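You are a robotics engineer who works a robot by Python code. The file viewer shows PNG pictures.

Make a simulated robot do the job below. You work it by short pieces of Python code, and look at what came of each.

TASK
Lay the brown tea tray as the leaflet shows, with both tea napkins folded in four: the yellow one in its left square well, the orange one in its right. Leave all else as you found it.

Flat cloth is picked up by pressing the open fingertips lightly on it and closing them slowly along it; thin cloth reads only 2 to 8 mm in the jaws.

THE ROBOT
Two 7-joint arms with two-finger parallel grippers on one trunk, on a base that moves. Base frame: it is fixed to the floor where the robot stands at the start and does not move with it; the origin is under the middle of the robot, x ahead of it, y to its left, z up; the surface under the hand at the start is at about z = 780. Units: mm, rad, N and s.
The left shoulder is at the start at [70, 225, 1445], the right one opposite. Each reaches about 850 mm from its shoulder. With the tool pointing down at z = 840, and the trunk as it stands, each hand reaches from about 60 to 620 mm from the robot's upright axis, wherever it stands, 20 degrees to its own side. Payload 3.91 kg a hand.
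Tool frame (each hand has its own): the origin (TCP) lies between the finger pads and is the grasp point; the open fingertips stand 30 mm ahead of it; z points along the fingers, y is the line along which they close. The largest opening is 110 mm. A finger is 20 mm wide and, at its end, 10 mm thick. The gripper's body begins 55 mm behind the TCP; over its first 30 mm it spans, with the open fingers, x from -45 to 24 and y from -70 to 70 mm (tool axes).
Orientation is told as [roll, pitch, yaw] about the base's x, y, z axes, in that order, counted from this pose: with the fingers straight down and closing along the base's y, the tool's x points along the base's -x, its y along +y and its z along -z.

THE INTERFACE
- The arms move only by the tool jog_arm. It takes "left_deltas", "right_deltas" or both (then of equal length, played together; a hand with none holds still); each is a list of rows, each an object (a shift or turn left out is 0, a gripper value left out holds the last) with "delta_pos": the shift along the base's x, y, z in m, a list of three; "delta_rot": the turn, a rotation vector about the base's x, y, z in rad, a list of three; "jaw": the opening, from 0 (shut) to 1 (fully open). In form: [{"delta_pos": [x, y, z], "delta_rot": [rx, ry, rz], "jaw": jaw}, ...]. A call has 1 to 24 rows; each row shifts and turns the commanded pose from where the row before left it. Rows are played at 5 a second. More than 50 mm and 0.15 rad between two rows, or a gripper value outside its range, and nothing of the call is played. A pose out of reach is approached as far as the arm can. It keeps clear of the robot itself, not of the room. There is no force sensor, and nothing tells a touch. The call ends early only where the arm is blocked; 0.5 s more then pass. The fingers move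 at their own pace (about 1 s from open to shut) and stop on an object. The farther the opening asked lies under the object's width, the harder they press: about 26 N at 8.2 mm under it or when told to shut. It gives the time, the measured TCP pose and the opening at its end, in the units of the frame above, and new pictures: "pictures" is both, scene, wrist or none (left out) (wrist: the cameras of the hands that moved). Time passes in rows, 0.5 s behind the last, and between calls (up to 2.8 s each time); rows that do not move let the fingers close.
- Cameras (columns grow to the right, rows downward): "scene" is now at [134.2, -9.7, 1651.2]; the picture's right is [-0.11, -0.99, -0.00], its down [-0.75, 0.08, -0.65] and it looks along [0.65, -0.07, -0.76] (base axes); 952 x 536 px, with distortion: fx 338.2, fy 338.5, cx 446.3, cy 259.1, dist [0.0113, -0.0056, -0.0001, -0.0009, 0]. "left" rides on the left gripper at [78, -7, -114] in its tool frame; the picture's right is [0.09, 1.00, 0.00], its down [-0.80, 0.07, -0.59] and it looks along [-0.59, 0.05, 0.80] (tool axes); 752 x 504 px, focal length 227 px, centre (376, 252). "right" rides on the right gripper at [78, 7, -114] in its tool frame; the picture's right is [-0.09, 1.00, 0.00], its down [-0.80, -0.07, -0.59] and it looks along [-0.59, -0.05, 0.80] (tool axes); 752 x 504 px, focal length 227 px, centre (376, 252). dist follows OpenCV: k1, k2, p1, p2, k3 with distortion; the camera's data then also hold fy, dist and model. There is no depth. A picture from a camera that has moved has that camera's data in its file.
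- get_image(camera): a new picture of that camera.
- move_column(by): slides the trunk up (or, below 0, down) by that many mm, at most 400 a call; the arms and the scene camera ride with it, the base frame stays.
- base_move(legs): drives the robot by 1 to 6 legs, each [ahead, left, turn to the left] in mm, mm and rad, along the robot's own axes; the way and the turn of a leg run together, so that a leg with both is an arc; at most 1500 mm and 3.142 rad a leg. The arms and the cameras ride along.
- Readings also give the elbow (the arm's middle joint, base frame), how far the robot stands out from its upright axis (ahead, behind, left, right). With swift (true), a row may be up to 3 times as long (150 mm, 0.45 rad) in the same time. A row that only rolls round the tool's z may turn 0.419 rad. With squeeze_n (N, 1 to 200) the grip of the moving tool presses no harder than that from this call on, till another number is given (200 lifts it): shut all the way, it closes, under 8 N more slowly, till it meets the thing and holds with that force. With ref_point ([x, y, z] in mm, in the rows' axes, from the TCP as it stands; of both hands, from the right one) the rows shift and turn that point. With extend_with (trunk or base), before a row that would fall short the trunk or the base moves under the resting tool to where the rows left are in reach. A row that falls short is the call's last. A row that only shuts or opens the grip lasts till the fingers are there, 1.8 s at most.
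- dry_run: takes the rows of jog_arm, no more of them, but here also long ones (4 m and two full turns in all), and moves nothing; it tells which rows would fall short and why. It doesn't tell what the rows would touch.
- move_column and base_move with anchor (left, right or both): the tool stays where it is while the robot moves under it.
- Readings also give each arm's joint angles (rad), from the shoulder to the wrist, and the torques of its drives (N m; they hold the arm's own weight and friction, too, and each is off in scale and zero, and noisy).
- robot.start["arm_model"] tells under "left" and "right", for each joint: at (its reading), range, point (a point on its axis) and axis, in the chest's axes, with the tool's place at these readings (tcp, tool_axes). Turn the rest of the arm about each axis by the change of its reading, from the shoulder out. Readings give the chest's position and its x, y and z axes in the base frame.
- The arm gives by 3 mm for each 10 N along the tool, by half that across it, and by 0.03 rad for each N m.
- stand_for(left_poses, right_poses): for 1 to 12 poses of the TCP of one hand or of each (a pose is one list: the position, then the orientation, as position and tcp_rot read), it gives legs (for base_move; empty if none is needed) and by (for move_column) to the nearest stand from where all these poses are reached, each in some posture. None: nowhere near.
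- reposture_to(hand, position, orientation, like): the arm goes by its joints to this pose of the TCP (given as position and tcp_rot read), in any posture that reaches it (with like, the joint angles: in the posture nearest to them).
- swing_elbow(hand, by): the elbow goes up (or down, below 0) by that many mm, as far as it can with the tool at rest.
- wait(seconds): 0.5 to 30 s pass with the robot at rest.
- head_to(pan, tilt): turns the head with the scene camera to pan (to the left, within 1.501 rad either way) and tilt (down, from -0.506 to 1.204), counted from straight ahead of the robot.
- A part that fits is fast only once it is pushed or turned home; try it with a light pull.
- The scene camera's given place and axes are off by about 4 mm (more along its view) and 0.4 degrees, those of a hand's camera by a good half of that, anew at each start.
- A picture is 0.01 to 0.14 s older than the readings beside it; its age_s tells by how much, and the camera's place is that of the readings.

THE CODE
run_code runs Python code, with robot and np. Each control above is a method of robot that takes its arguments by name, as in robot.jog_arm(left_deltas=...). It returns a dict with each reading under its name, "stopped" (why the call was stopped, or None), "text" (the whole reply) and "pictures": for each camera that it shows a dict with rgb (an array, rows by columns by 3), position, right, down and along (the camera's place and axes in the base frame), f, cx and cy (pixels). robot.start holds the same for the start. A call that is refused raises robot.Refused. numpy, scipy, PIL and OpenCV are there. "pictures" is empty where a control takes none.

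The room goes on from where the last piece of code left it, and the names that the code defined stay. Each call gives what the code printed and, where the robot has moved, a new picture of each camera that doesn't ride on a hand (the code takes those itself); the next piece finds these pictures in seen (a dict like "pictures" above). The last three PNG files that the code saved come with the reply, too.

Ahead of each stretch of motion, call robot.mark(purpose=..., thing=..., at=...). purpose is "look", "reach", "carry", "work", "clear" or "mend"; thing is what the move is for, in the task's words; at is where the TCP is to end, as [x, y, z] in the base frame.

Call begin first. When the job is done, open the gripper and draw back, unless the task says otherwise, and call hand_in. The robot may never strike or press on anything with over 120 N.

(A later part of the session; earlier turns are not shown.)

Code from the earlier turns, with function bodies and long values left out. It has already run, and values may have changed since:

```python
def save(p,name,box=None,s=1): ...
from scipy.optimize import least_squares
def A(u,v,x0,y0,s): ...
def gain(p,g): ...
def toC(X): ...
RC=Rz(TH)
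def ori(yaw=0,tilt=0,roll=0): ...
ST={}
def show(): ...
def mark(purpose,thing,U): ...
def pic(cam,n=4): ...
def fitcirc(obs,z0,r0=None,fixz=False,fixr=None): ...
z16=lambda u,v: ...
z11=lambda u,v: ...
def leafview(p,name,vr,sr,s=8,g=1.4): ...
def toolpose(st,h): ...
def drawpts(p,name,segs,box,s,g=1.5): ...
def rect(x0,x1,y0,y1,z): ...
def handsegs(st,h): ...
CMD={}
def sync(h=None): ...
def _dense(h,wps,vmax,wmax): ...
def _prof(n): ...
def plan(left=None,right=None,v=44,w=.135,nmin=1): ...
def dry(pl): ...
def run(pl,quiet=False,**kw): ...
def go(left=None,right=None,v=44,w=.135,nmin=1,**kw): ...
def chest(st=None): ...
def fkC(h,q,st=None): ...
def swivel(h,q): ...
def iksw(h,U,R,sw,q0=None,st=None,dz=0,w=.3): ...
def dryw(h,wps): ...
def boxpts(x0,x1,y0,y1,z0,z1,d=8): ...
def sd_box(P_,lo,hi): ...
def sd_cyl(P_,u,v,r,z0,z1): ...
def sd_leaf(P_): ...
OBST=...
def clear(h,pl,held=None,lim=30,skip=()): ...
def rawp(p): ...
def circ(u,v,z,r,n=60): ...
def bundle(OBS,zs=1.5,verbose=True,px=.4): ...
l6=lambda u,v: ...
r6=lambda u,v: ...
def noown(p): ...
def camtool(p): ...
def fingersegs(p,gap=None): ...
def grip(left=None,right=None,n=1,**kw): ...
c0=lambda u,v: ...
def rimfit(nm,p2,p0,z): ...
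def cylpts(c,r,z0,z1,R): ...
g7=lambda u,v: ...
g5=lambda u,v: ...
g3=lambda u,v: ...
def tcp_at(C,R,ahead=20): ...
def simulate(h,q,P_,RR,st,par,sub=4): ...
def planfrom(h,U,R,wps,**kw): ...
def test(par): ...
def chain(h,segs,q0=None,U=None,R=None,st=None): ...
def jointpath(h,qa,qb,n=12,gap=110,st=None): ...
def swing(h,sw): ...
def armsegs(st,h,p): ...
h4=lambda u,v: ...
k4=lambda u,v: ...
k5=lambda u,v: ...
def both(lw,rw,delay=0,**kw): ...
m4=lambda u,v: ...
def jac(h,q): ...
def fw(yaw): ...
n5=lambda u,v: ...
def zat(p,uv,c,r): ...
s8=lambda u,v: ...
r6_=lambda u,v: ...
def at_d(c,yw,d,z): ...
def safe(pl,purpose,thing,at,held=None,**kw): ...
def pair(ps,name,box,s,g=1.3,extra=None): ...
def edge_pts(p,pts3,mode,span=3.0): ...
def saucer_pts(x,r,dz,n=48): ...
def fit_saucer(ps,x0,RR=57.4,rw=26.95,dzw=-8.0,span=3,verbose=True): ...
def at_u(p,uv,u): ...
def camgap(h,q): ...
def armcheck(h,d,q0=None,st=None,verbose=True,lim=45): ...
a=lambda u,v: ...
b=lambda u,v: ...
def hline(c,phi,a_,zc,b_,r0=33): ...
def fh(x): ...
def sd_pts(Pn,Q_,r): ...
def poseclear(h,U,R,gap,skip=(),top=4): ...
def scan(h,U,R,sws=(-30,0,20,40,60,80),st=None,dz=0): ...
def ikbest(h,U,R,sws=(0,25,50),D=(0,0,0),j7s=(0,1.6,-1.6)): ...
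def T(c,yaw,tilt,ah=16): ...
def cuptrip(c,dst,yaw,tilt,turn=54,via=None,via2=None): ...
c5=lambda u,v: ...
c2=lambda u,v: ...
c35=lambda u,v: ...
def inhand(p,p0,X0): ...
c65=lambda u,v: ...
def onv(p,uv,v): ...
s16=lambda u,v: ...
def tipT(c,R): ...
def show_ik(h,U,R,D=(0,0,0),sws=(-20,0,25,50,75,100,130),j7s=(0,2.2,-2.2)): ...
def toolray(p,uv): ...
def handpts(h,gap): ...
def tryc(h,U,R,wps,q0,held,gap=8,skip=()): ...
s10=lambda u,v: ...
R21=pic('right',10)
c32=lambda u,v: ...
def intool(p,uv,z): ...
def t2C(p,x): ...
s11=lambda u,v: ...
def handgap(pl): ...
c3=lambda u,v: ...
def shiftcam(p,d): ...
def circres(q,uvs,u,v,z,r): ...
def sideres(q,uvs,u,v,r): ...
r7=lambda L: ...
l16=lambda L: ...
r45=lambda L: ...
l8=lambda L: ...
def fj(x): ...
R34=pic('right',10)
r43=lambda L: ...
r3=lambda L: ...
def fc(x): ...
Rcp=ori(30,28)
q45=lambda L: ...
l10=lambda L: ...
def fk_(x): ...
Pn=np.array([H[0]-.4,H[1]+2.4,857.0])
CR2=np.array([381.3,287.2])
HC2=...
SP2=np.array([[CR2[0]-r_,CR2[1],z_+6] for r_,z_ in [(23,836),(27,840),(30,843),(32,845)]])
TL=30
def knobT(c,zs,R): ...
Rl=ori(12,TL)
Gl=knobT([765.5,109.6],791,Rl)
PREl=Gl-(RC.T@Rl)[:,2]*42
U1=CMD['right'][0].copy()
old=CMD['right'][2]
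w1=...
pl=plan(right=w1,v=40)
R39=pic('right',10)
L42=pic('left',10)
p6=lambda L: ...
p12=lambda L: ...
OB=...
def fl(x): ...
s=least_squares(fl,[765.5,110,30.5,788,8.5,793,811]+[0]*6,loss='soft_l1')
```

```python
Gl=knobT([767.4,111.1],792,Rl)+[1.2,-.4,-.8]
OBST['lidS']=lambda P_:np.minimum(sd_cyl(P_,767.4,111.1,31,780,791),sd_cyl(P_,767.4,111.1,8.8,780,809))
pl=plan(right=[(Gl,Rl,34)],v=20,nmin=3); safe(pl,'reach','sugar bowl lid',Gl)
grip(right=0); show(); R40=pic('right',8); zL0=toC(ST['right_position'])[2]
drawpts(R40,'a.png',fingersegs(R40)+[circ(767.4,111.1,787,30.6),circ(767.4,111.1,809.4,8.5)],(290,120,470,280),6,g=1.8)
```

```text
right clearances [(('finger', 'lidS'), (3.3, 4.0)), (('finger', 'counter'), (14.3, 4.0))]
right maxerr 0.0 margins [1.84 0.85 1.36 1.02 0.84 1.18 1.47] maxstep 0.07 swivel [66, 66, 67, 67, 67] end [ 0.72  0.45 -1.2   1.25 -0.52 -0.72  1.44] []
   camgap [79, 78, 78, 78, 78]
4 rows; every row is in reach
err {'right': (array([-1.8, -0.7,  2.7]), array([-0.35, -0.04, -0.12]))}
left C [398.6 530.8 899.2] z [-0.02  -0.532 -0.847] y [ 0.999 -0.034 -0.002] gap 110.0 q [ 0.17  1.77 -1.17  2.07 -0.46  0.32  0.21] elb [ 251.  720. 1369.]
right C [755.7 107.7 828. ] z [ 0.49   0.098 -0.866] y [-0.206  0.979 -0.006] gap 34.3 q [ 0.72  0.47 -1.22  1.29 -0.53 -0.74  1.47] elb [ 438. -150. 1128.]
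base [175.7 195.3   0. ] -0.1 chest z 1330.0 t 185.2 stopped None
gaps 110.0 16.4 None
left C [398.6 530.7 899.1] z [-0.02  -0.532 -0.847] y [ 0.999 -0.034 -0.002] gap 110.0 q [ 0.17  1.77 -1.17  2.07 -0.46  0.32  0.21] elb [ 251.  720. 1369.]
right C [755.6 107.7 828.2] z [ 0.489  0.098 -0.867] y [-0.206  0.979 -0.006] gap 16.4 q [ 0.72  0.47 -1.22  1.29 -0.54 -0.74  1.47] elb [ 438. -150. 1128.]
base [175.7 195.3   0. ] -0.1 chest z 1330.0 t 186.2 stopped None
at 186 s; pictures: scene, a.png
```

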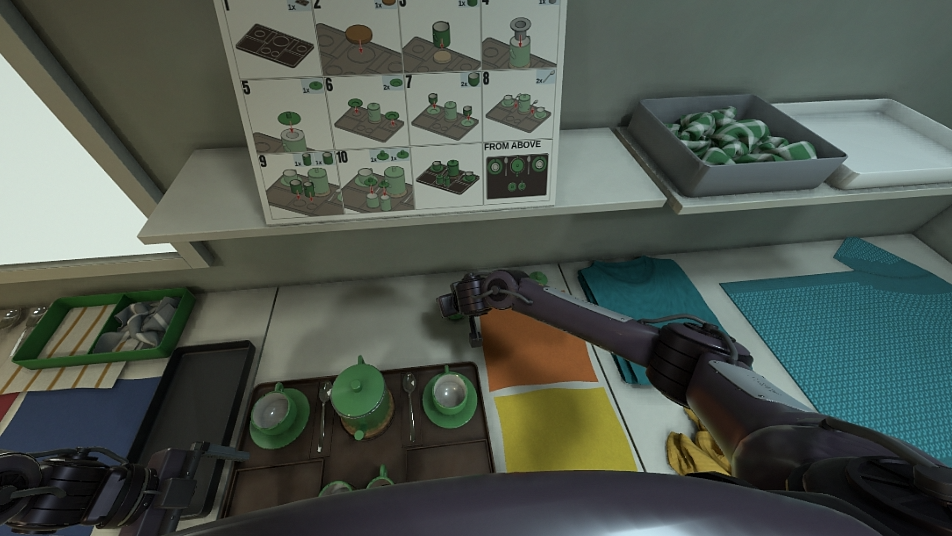

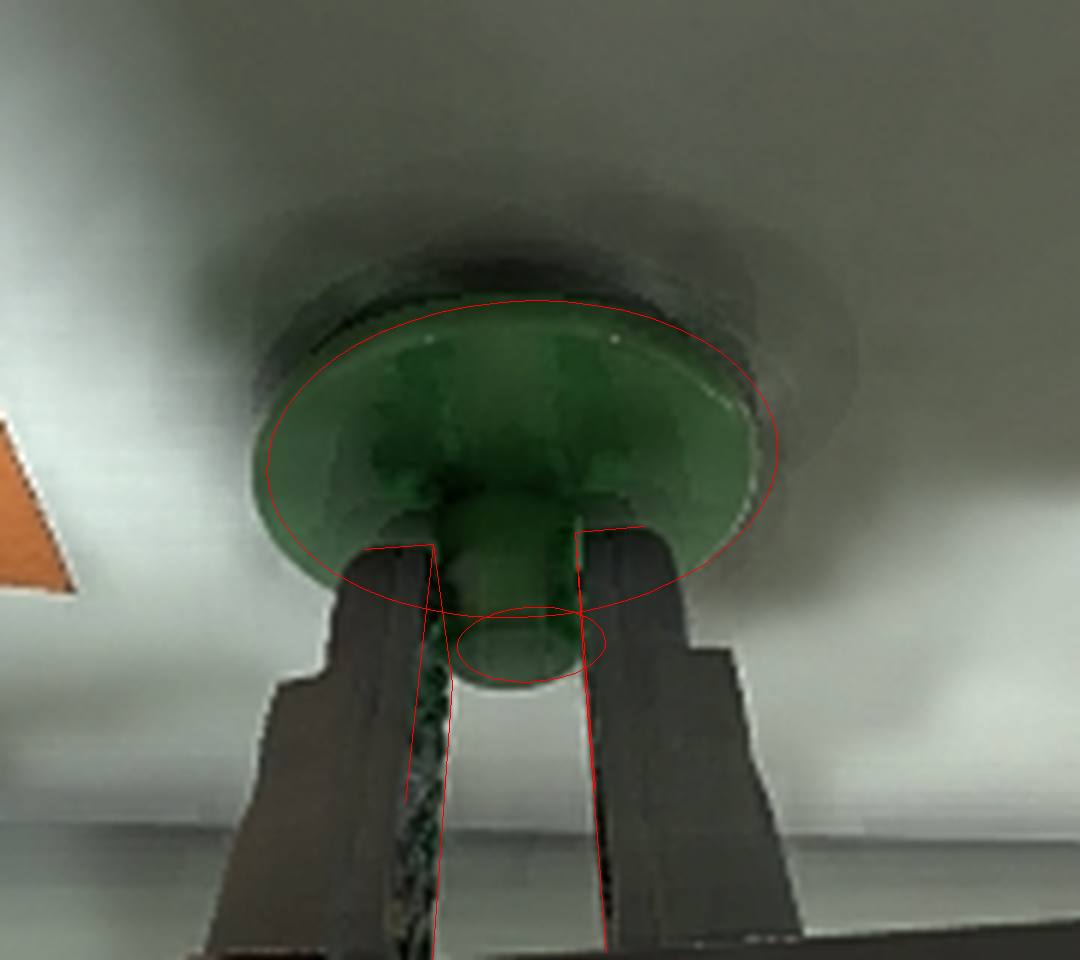

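```python
OBST.pop('lidS',None)
t0=toC(camtool(R40)[0]); lid0=np.array([767.8,109.0,787.]); 
heldLid=cylpts(lid0[:2]-t0[:2],30.6,780-zL0,790-zL0,Rl)
Rlp=ori(62,TL); offL=(RC.T@Rlp)@((RC.T@Rl).T@(lid0-t0)); print(offL)
Pl=np.array([382.0-offL[0]+1,363.8-offL[1]+.8,zL0+56-1.5])
w2=[(Gl+[-8,-2,30],Rl,0),([650,60,890],ori(18,TL),0),([510,70,915],ori(30,TL),0),([400,220,935],ori(52,TL),0),([381,325,930],ori(60,TL),0),(Pl+[0,0,19],Rlp,0)]
pl=plan(right=w2,v=40); safe(pl,'carry','sugar bowl lid',Pl,held=heldLid)
R41=pic('right',10); L43=pic('left',10)
cl=inhand(R41,R40,lid0); print(cl)
drawpts(R41,'a.png',[circ(*cl,30.6),circ(382,363.8,841,30.5)],(290,90,470,260),6,g=1.8)
drawpts(L43,'b.png',[circ(*cl,30.6),circ(382,363.8,841,30.5)],(320,225,400,280),13,g=2.2)
```

```text
[  5.40791702  10.24532301 -41.45307098]
right clearances [(('held', 'counter'), (-2.9, 0.0)), (('held', 'sugar2'), (11.5, 18.0)), (('held', 'cream2'), (13.5, 16.7)), (('finger', 'counter'), (14.3, 0.0)), (('held', 'cup1'), (19.8, 7.7)), (('finger', 'sugar2'), (28.7, 18.0))]
right maxerr 0.0 margins [1.47 0.66 1.   0.12 0.79 0.74 1.43] maxstep 0.17 swivel [68, 67, 71, 74, 74, 63, 44, 32, 25, 29] end [ 0.38  0.26 -1.56  1.94 -0.31 -1.2   0.89] []
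   camgap [78, 79, 80, 81, 82, 81, 80, 77, 71, 64, 56, 47, 40, 35, 32, 29, 26, 29, 30]
18 rows; every row is in reach
err {'right': (array([-2.2, -1.5,  2.4]), array([ 0.3 , -0.22, -0.16]))}
left C [398.5 530.3 899.3] z [-0.02  -0.532 -0.847] y [ 0.999 -0.034 -0.002] gap 110.0 q [ 0.17  1.76 -1.17  2.07 -0.47  0.32  0.21] elb [ 252.  719. 1372.]
right C [375.4 352.8 904.1] z [ 0.239  0.445 -0.863] y [-0.882  0.472 -0.001] gap 16.3 q [ 0.36  0.27 -1.58  1.96 -0.22 -1.21  0.8 ] elb [ 354.  -92. 1056.]
base [175.7 195.3   0. ] -0.1 chest z 1331.8 t 190.3 stopped None
[381.61277882 363.42571073 863.01320562]
at 190 s; pictures: scene, a.png, b.png
```

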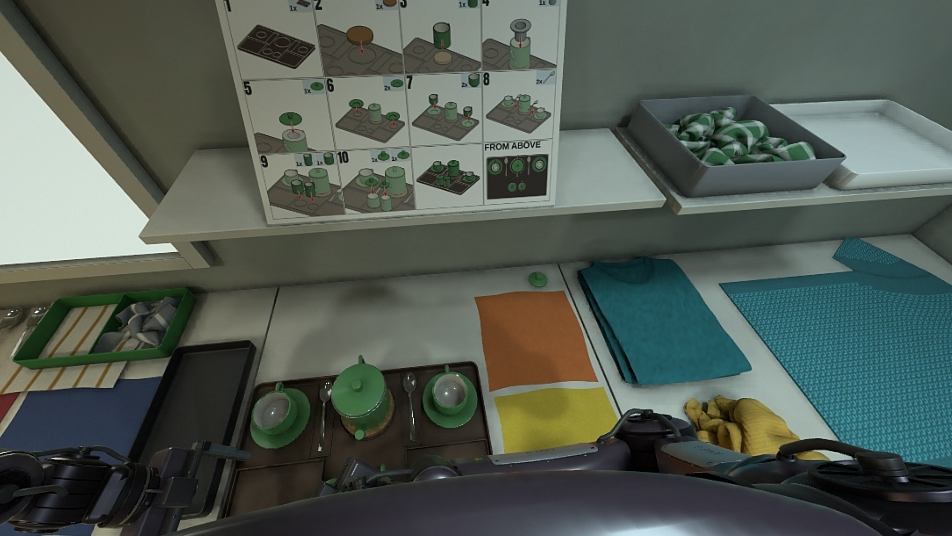

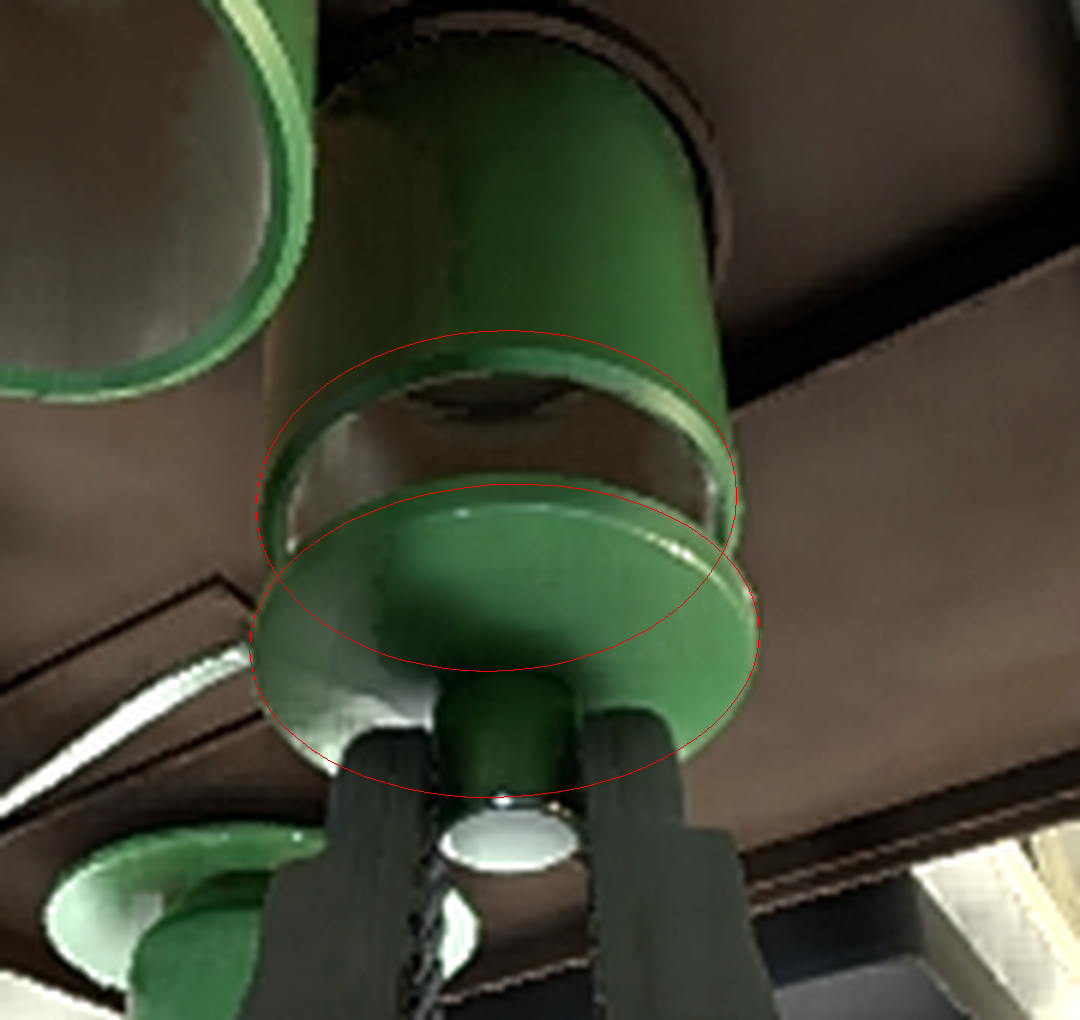

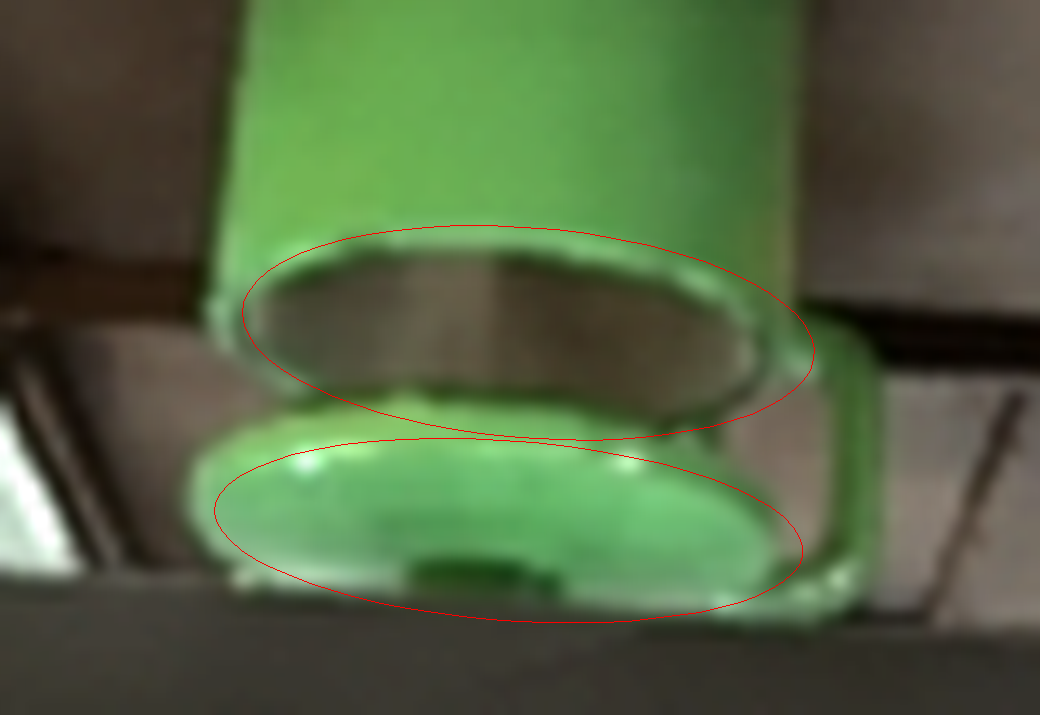

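```python
r6=lambda L:[A(*x,290,90,6) for x in L]; l13=lambda L:[A(*x,320,225,13) for x in L]
OB=[(R41,dict(side=r6([(263,400),(722,350),(735,430)]),rim=r6([(261,520),(742,515),(510,342),(400,362),(630,366)]),low=r6([(510,473),(400,492),(620,490)]),mid=r6([(250,640),(759,630)]))),
    (L43,dict(side=l13([(243,20),(215,220),(803,20),(795,270)]),rim=l13([(480,226),(205,310)]),low=l13([(450,396),(300,402),(600,420)]),mid=l13([(185,495),(778,545)])))]
def fl(x):
    u,v,z,lu,lv,lz,rl=x[:7]; res=[]
    for i,(p,b_) in enumerate(OB):
        d=x[7+3*i:10+3*i]; q=shiftcam(p,d)
        res+=sideres(q,b_['side'],u,v,30.5)+circres(q,b_['rim'],u,v,z,30.5)+circres(q,b_['low'],lu,lv,lz,rl-.3)+circres(q,b_['mid'],lu,lv,lz+2,rl)+list(np.array(d)*.15)
    return res
s=least_squares(fl,[382,364,841,381.5,363.5,861,30.6]+[0]*6,loss='soft_l1'); J=s.jac; C_=np.linalg.inv(J.T@J)*.25
print(np.round(s.x,1).tolist(),np.sqrt(np.mean(s.fun**2)),'sd',[np.sqrt(C_[i,i]+C_[i+3,i+3]-2*C_[i,i+3]).round(1) for i in (0,1,2)])
```

```text
[380.1, 365.9, 842.9, 380.5, 365.8, 860.8, 30.6, -1.3, 2.0, -0.2, 1.3, -2.0, 0.2] 0.2082660132124754 sd [np.float64(0.4), np.float64(0.6), np.float64(0.5)]
at 190 s; pictures: none, as the robot has not moved
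```

```python
H=CMD['right'][0].copy(); Pn=np.array([H[0]-.7,H[1]-.1,883.3])
pl=plan(right=[(Pn+[0,0,9],Rlp,0),(Pn,Rlp,0)],v=8,nmin=3); safe(pl,'carry','sugar bowl lid',Pn)
R42=pic('right',10); L44=pic('left',10)
drawpts(R42,'a.png',[],(290,90,470,260),6,g=1.8)
drawpts(L44,'b.png',[],(320,225,400,280),13,g=2.2)
```

```text
right clearances [(('finger', 'sugar2'), (10.3, 4.0))]
right maxerr 0.0 margins [1.5  0.67 0.97 0.56 1.22 0.8  2.2 ] maxstep 0.03 swivel [27, 27, 27, 28, 28] end [ 0.37  0.27 -1.59  1.9  -0.2  -1.15  0.8 ] []
   camgap [25, 26, 27, 28, 28]
4 rows; every row is in reach
err {'right': (array([-0.3,  0.5,  2.3]), array([ 0.3 , -0.22, -0.16]))}
left C [398.  531.  899.3] z [-0.02  -0.532 -0.847] y [ 0.999 -0.034 -0.002] gap 110.0 q [ 0.17  1.76 -1.17  2.07 -0.47  0.32  0.22] elb [ 251.  720. 1371.]
right C [376.5 354.8 885.6] z [ 0.239  0.445 -0.863] y [-0.882  0.472 -0.001] gap 16.3 q [ 0.4   0.27 -1.63  1.91 -0.2  -1.16  0.84] elb [ 362.  -93. 1058.]
base [175.7 195.3   0. ] -0.1 chest z 1330.5 t 191.3 stopped None
at 191 s; pictures: scene, a.png, b.png
```

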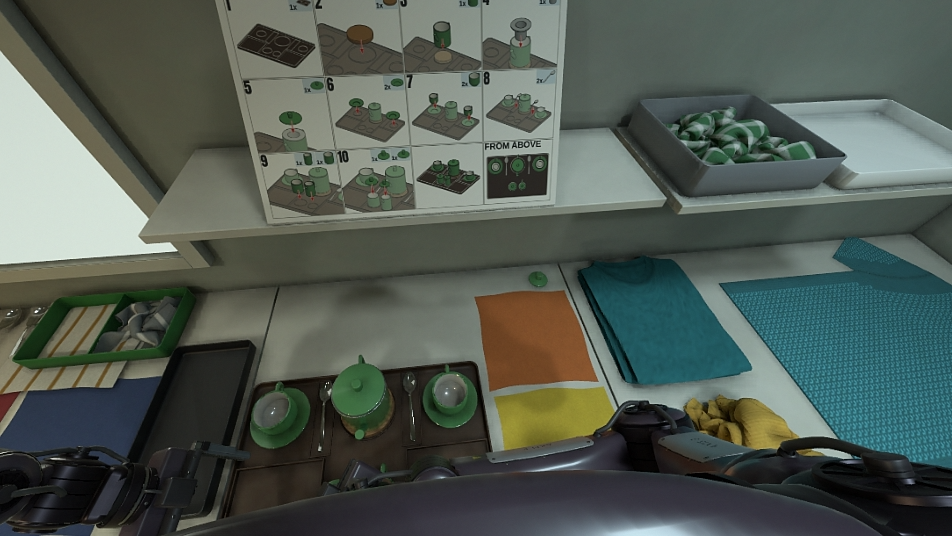

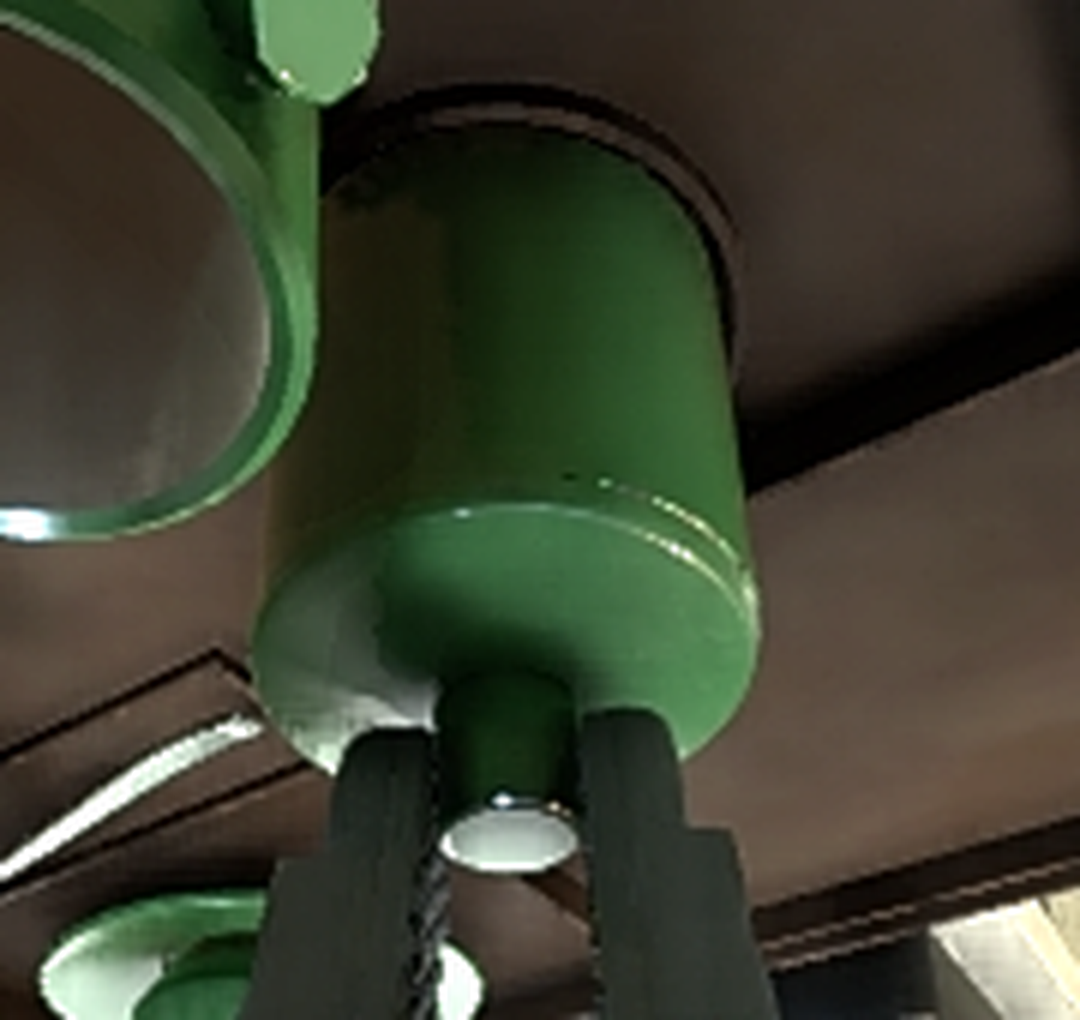

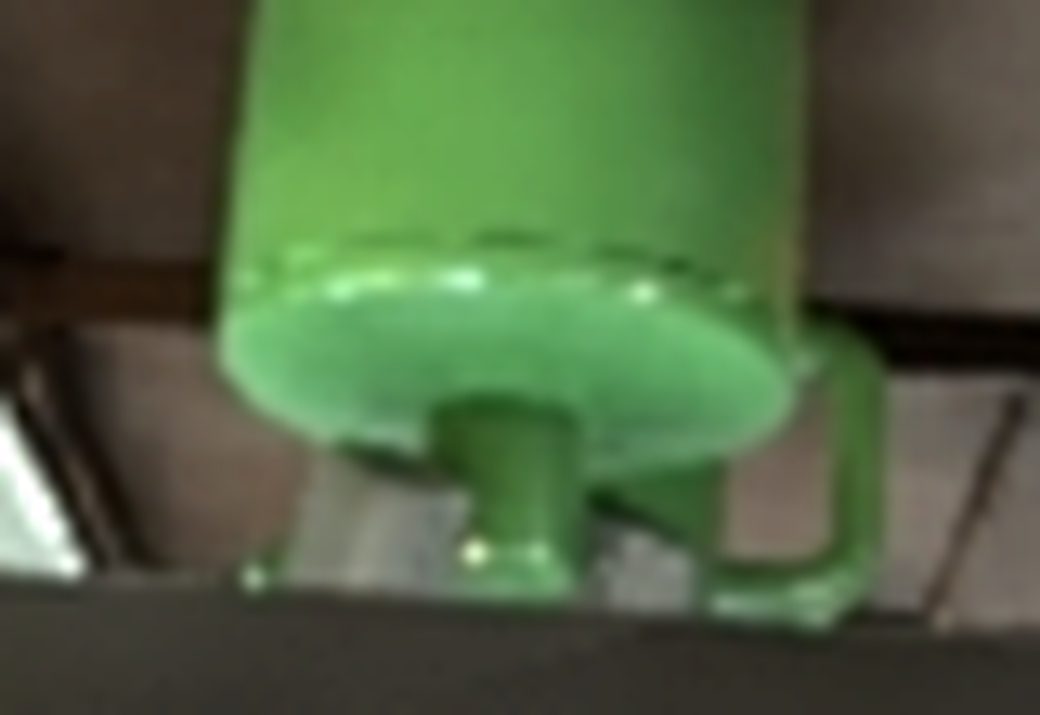

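```python
OBST['sugar2']=lambda P_:np.minimum(sd_cyl(P_,381.5,364.5,30.6,786,849),sd_cyl(P_,381.5,364.5,8.8,786,867))
U1=CMD['right'][0].copy()
for yw,TL2 in [(-5,34),(0,38)]:
    Rl=ori(yw,TL2); Gl=knobT([835.5,-131.5],792,Rl); PREl=Gl-(RC.T@Rl)[:,2]*42
    w1=[(U1+[-3,-6,42],Rlp,34),([400,220,935],ori(50,32),34),([520,40,910],ori(28,TL2),34),([700,-95,880],ori(6,TL2),34),(PREl,Rl,34)]
    old=CMD['right'][2]; CMD['right'][2]=34/110; pl=plan(right=w1); CMD['right'][2]=old; clear('right',pl,lim=25); q=chain('right',[w1,[(Gl,Rl,34)]]); dry(pl)
    Rlp2=ori(55,TL2); Pl=knobT(CR2,792+73,Rlp2)
    w2=[(Gl+[-10,0,28],Rl,0),([700,-90,885],ori(8,TL2),0),([520,40,915],ori(30,TL2),0),([395,190,925],ori(50,TL2),0),(Pl+[0,0,19],Rlp2,0)]
    tryc('right',Gl,Rl,w2,q,cylpts(np.array([835.5,-131.5])-Gl[:2],26,780-Gl[2],790-Gl[2],Rl),17,skip=('lidC',))
```

```text
right clearances [(('finger', 'sugar2'), (3.3, 0.0))]
right maxerr 0.0 margins [1.46 0.67 0.8  0.13 0.97 0.74 1.29] maxstep 0.18 swivel [30, 24, 34, 49, 67, 86, 95, 98, 97, 94] end [ 0.9   0.84 -1.38  1.24 -0.5  -0.45  1.71] []
   camgap [30, 28, 24, 27, 31, 35, 38, 44, 52, 60, 68, 75, 80, 85, 88, 90, 91, 92, 92, 92]
right maxerr 0.0 margins [2.05 1.1  1.16 0.97 0.97 1.56 1.29] maxstep 0.24 swivel [94, 95] end [ 0.9   0.7  -1.4   1.   -0.44 -0.36  1.65] []
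   camgap [92, 92]
19 rows; every row is in reach
right clearances [(('held', 'counter'), (0.0, 0.0)), (('held', 'cream2'), (14.0, 18.0)), (('finger', 'counter'), (15.0, 0.0)), (('held', 'cream2H'), (15.8, 18.0))]
right maxerr 0.0 margins [1.63 0.94 0.7  0.13 0.97 0.86 1.32] maxstep 0.21 swivel [95, 94, 96, 97, 96, 89, 73, 50, 38, 34] end [ 0.48  0.54 -1.82  2.19  0.28 -1.15  0.63] [(('fore', 'shelf2'), (44, 2))]
   camgap [92, 92, 92, 91, 91, 90, 89, 86, 82, 77, 71, 63, 54, 45, 36, 30, 25, 23, 23]
right clearances [(('finger', 'sugar2'), (3.3, 0.0))]
right maxerr 0.0 margins [1.46 0.67 0.71 0.13 1.12 0.74 1.33] maxstep 0.18 swivel [30, 24, 34, 50, 69, 88, 97, 100, 100, 99] end [ 0.94  0.9  -1.52  1.29 -0.34 -0.38  1.67] []
   camgap [30, 28, 24, 27, 31, 35, 37, 42, 49, 57, 64, 71, 77, 82, 87, 89, 90, 91, 92, 92]
right maxerr 0.0 margins [2.03 1.15 1.03 1.01 1.12 1.63 1.33] maxstep 0.24 swivel [99, 100] end [ 0.92  0.75 -1.53  1.05 -0.3  -0.29  1.63] []
   camgap [92, 93]
19 rows; every row is in reach
right clearances [(('held', 'counter'), (0.0, 0.0)), (('held', 'cream2'), (14.0, 18.0)), (('finger', 'counter'), (15.0, 0.0)), (('held', 'cream2H'), (16.0, 18.0))]
right maxerr 0.0 margins [1.66 0.95 0.61 0.14 0.92 0.95 1.35] maxstep 0.20 swivel [100, 99, 100, 100, 98, 91, 75, 52, 38, 35] end [ 0.5   0.55 -1.93  2.19  0.51 -1.06  0.49] []
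   camgap [93, 92, 92, 91, 91, 89, 88, 84, 80, 74, 68, 60, 52, 45, 38, 33, 29, 27, 26]
at 191 s; pictures: scene
```

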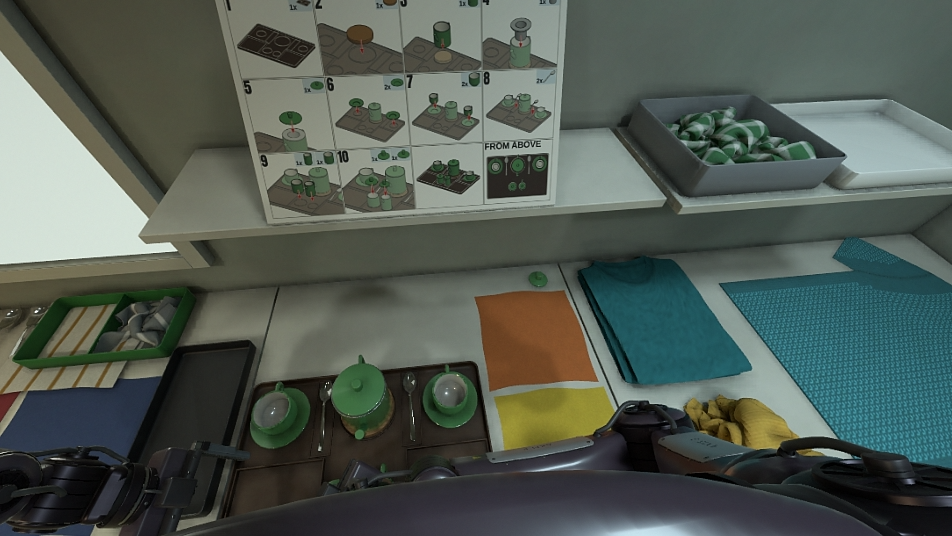

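```python
yw,TL2=-5,34
Rl=ori(yw,TL2); Gl=knobT([835.5,-131.5],792,Rl); PREl=Gl-(RC.T@Rl)[:,2]*42
mark('clear','sugar bowl lid',U1+[-3,-6,42]); go(right=[(U1+[0,0,1.5],Rlp,34)],quiet=True)
if ST['right_finger_gap']<30: grip(right=34)
w1=[(U1+[-3,-6,42],Rlp,34),([400,220,935],ori(50,32),34),([520,40,910],ori(28,TL2),34),([700,-95,880],ori(6,TL2),34),(PREl,Rl,34)]
pl=plan(right=w1); safe(pl,'reach','creamer lid',Gl)
R43=pic('right',10); L45=pic('left',10)
drawpts(R43,'a.png',fingersegs(R43)+[circ(835.5,-131.5,787,25.7),circ(835.5,-131.5,809,8.5),circ(835.5,-131.5,792,8.5)],(290,120,470,280),6,g=1.8)
drawpts(L45,'b.png',[],(310,200,430,280),8,g=2.2)
```

```text
right clearances [(('finger', 'sugar2'), (4.8, 0.0))]
right maxerr 0.0 margins [1.46 0.67 0.79 0.13 0.97 0.74 1.29] maxstep 0.18 swivel [30, 24, 35, 49, 68, 86, 95, 98, 97, 94] end [ 0.9   0.84 -1.38  1.25 -0.5  -0.45  1.71] []
   camgap [29, 28, 24, 27, 31, 35, 38, 44, 52, 60, 68, 75, 81, 85, 88, 90, 91, 92, 92, 92]
19 rows; every row is in reach
err {'right': (array([-0.5, -0.2,  1.6]), array([-0.13,  0.09, -0.09]))}
left C [397.7 529.5 898.7] z [-0.02  -0.532 -0.847] y [ 0.999 -0.034 -0.002] gap 110.0 q [ 0.17  1.77 -1.17  2.07 -0.46  0.32  0.21] elb [ 253.  719. 1369.]
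right C [ 798.2 -128.5  861.9] z [ 0.556 -0.052 -0.83 ] y [ 0.089  0.996 -0.002] gap 34.3 q [ 0.96  0.87 -1.47  1.29 -0.49 -0.45  1.78] elb [ 418. -245. 1214.]
base [175.7 195.3   0. ] -0.1 chest z 1331.4 t 196.2 stopped None
at 196 s; pictures: scene, a.png, b.png
```

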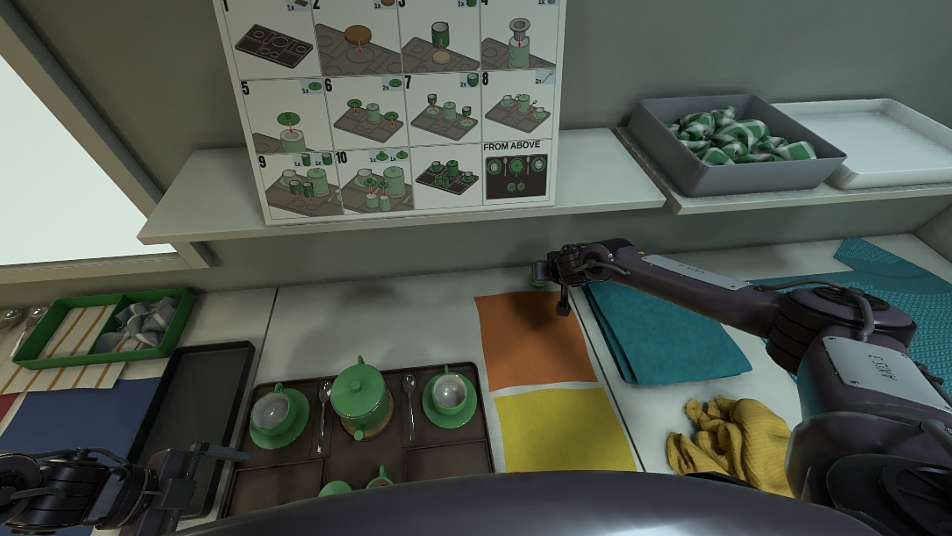

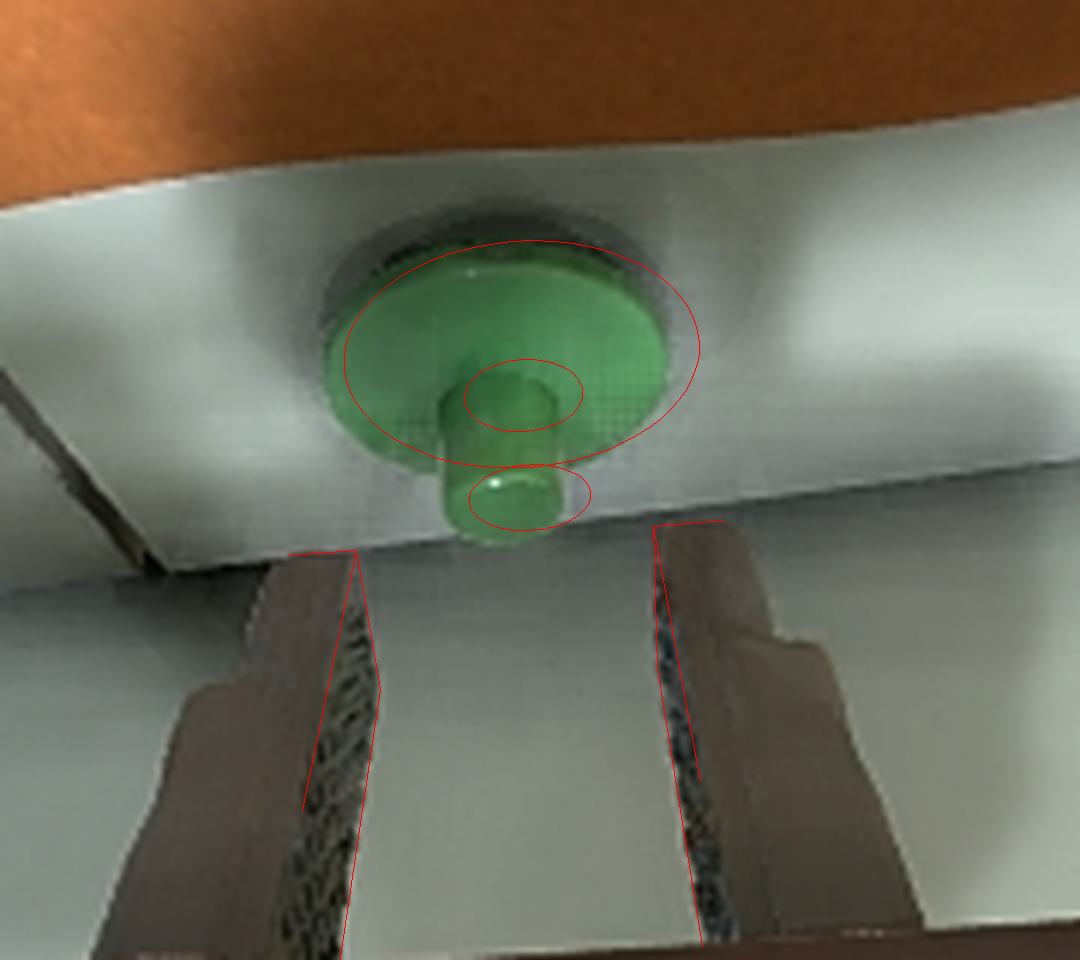

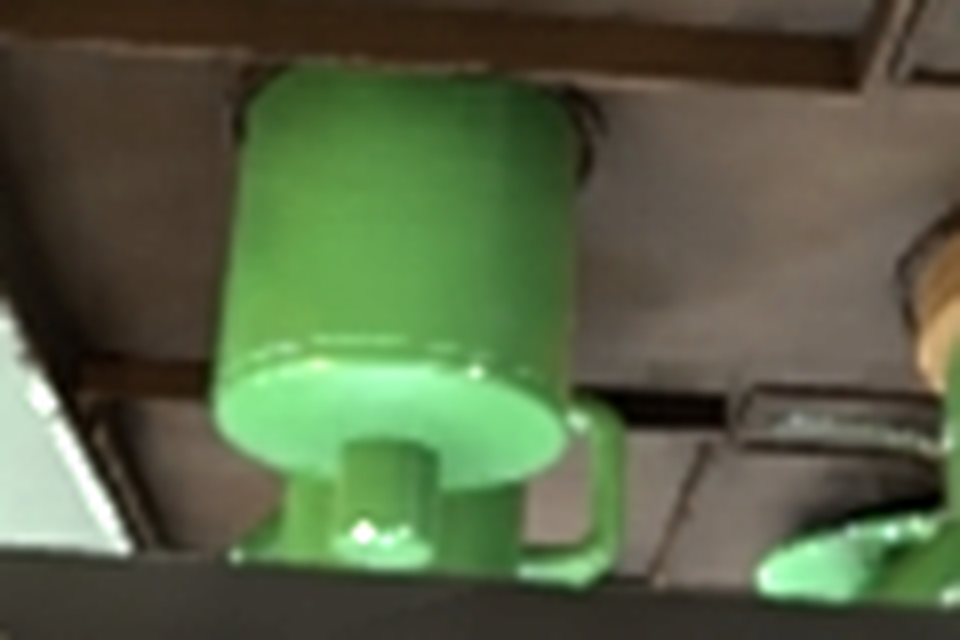

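```python
def fl(x):
    u,v,re=x[:3]; q=shiftcam(R43,[0,0,x[3]])
    return circres(q,p6([(325,368),(669,355),(380,447),(620,440),(430,472)]),u,v,787,re)+sideres(q,p6([(439,420),(559,410),(443,505),(564,500)]),u,v,8.8)+circres(q,p6([(500,373),(455,388),(545,385)]),u,v,792,8.8)+circres(q,p6([(500,546),(460,533),(545,533)]),u,v,809.4,8.4)+[(re-25.6)*2,x[3]*.4]
s=least_squares(fl,[837,-135,25.6,0],loss='soft_l1'); print(s.x.round(1),np.sqrt(np.mean(s.fun**2))); t=toC(camtool(R43)[0]); print(t,CMD['right'][0])
kc=s.x[:2]+(CMD['right'][0][:2]-t[:2])*.7+[.3,0]
Gl=knobT(kc,792,Rl)+[0,0,-1.2]; print(kc,Gl)
OBST['lidC']=lambda P_:np.minimum(sd_cyl(P_,*kc,26,780,790),sd_cyl(P_,*kc,8.8,780,809))
pl=plan(right=[(Gl,Rl,34)],v=20,nmin=3); safe(pl,'reach','creamer lid',Gl)
grip(right=0); show(); R44=pic('right',8); zL0=toC(ST['right_position'])[2]
drawpts(R44,'a.png',fingersegs(R44)+[circ(*s.x[:2],787,25.6),circ(*s.x[:2],809.4,8.5)],(290,120,470,280),6,g=1.8)
```

```text
[ 8.389e+02 -1.357e+02  2.550e+01  8.000e-01] 0.27625808050695383
[ 798.43530192 -130.55264739  861.58525531] [ 798.69536272 -128.28001147  860.33207538]
[ 839.43203125 -134.09134014] [ 826.02412421 -132.91830027  824.31249733]
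right clearances [(('finger', 'lidC'), (3.8, 4.0)), (('finger', 'counter'), (13.8, 4.0))]
right maxerr 0.0 margins [2.01 1.09 1.07 0.94 0.98 1.56 1.22] maxstep 0.09 swivel [97, 98, 98, 98, 99] end [ 0.95  0.69 -1.5   0.98 -0.42 -0.33  1.7 ] [(('fore', 'shelf2'), (42, 0)), (('fore', 'shelf'), (44, 0))]
   camgap [93, 93, 93, 93, 93]
4 rows; every row is in reach
err {'right': (array([-2.1, -1.9, -0.7]), array([-0.1 , -0.03, -0.17]))}
left C [397.9 529.6 898.6] z [-0.02  -0.532 -0.847] y [ 0.999 -0.034 -0.002] gap 110.0 q [ 0.17  1.77 -1.17  2.07 -0.46  0.32  0.21] elb [ 253.  719. 1369.]
right C [ 824.  -134.9  823.6] z [ 0.557 -0.052 -0.829] y [ 0.09   0.996 -0.002] gap 34.3 q [ 0.94  0.72 -1.48  1.03 -0.43 -0.35  1.7 ] elb [ 441. -214. 1192.]
base [175.7 195.3   0. ] -0.1 chest z 1331.4 t 197.4 stopped None
gaps 110.0 16.7 None
left C [397.8 529.7 898.6] z [-0.02  -0.532 -0.847] y [ 0.999 -0.034 -0.002] gap 110.0 q [ 0.17  1.77 -1.17  2.07 -0.46  0.32  0.21] elb [ 253.  719. 1369.]
right C [ 823.8 -135.2  823.8] z [ 0.555 -0.051 -0.83 ] y [ 0.089  0.996 -0.002] gap 16.7 q [ 0.94  0.72 -1.48  1.03 -0.43 -0.35  1.7 ] elb [ 441. -215. 1191.]
base [175.7 195.3   0. ] -0.1 chest z 1331.4 t 198.4 stopped None
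at 198 s; pictures: scene, a.png
```

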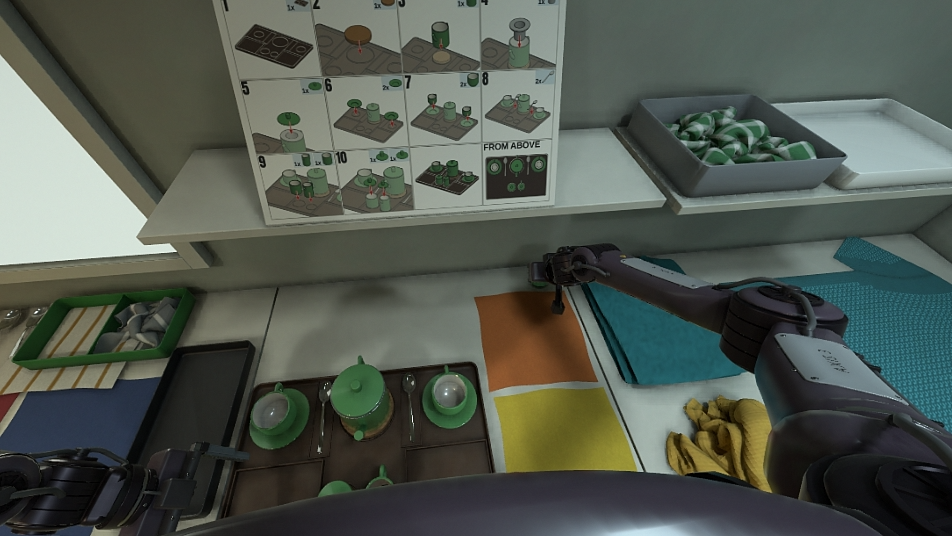

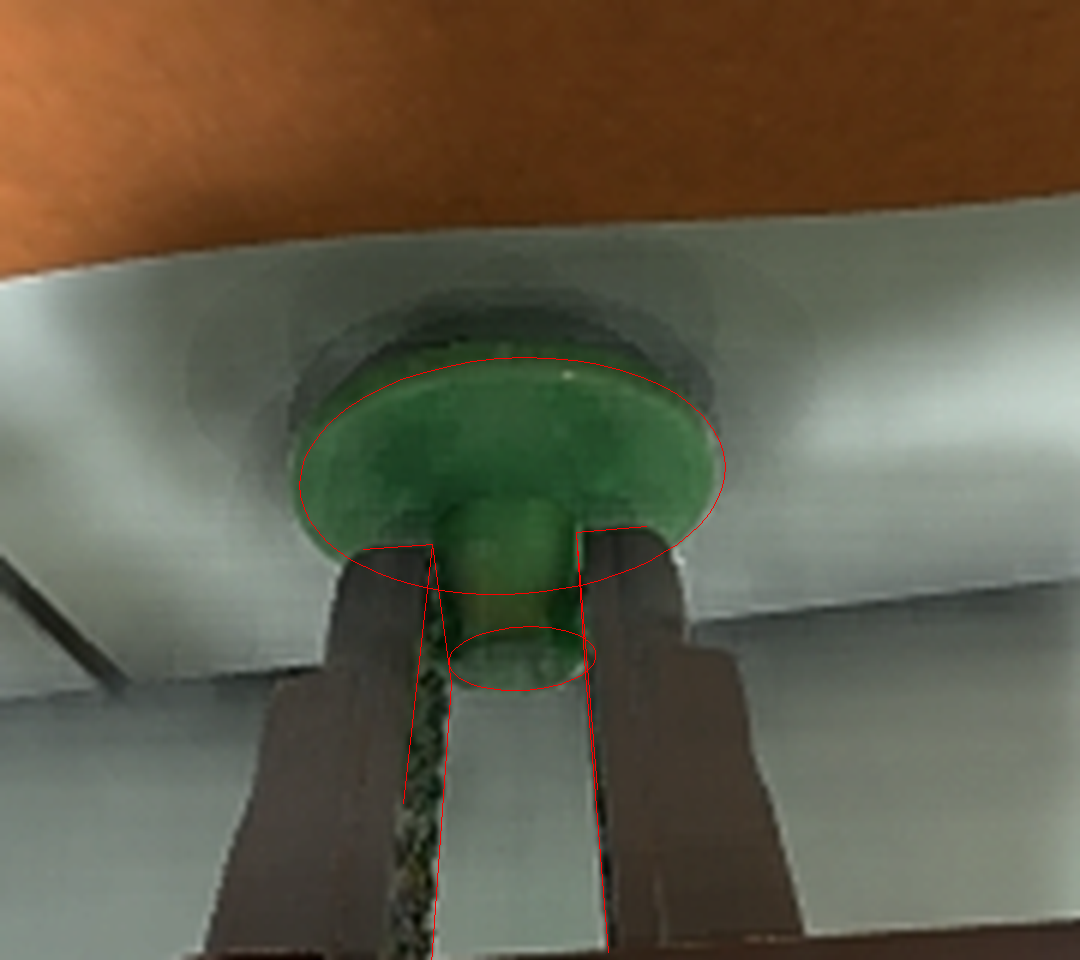

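```python
OBST.pop('lidC',None)
t0=toC(camtool(R44)[0]); lid0=np.array([838.3,-136.8,787.]); 
heldLid=cylpts(lid0[:2]-t0[:2],25.7,780-zL0,790-zL0,Rl)
Rlp=ori(55,TL2); offL=(RC.T@Rlp)@((RC.T@Rl).T@(lid0-t0)); print(offL)
Pl=np.array([381.5-offL[0]+1,286.6-offL[1]+.8,zL0+72.7-1.5])
w2=[(Gl+[-10,0,28],Rl,0),([700,-90,885],ori(8,TL2),0),([520,40,915],ori(30,TL2),0),([395,190,928],ori(50,TL2),0),(Pl+[0,0,19],Rlp,0)]
pl=plan(right=w2,v=40); safe(pl,'carry','creamer lid',Pl,held=heldLid)
R45=pic('right',10); L46=pic('left',10); S51=pic('scene',10)
cl=inhand(R45,R44,lid0); print(cl)
drawpts(R45,'a.png',[circ(*cl,25.6),circ(381.5,286.6,858,25.6)],(290,90,470,260),6,g=1.8)
drawpts(L46,'b.png',[circ(*cl,25.6)],(320,225,400,280),13,g=2.2)
```

```text
[  8.12348043  11.41252731 -39.71225985]
right clearances [(('held', 'counter'), (0.5, 0.0)), (('held', 'cream2'), (12.2, 19.0)), (('finger', 'counter'), (13.8, 0.0)), (('held', 'cream2H'), (14.6, 19.0)), (('finger', 'cream2'), (25.5, 19.0)), (('held', 'wall'), (27.3, 0.0)), (('held', 'sugar2'), (29.7, 19.0))]
right maxerr 0.0 margins [1.68 0.93 0.65 0.12 0.98 0.86 1.28] maxstep 0.21 swivel [98, 97, 99, 99, 98, 93, 81, 61, 45, 38] end [ 0.53  0.53 -1.86  2.18  0.24 -1.15  0.7 ] [(('fore', 'shelf2'), (40, 2)), (('fore', 'shelf'), (44, 2))]
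   camgap [93, 93, 93, 92, 92, 91, 90, 88, 85, 81, 75, 69, 61, 52, 43, 35, 30, 26, 25, 25]
19 rows; every row is in reach
err {'right': (array([-1. , -0.5,  0.9]), array([-0.05, -0.14, -0.27]))}
left C [397.8 529.9 898.6] z [-0.02  -0.532 -0.847] y [ 0.999 -0.034 -0.002] gap 110.0 q [ 0.17  1.76 -1.17  2.07 -0.47  0.32  0.22] elb [ 251.  717. 1370.]
right C [373.4 275.5 914.9] z [ 0.325  0.456 -0.829] y [-0.816  0.577 -0.002] gap 16.7 q [ 0.53  0.52 -1.89  2.18  0.34 -1.17  0.64] elb [ 380. -161. 1095.]
base [175.7 195.3   0. ] -0.1 chest z 1329.3 t 202.7 stopped None
[382.9256904  286.17978969 875.16111264]
at 203 s; pictures: scene, a.png, b.png
```

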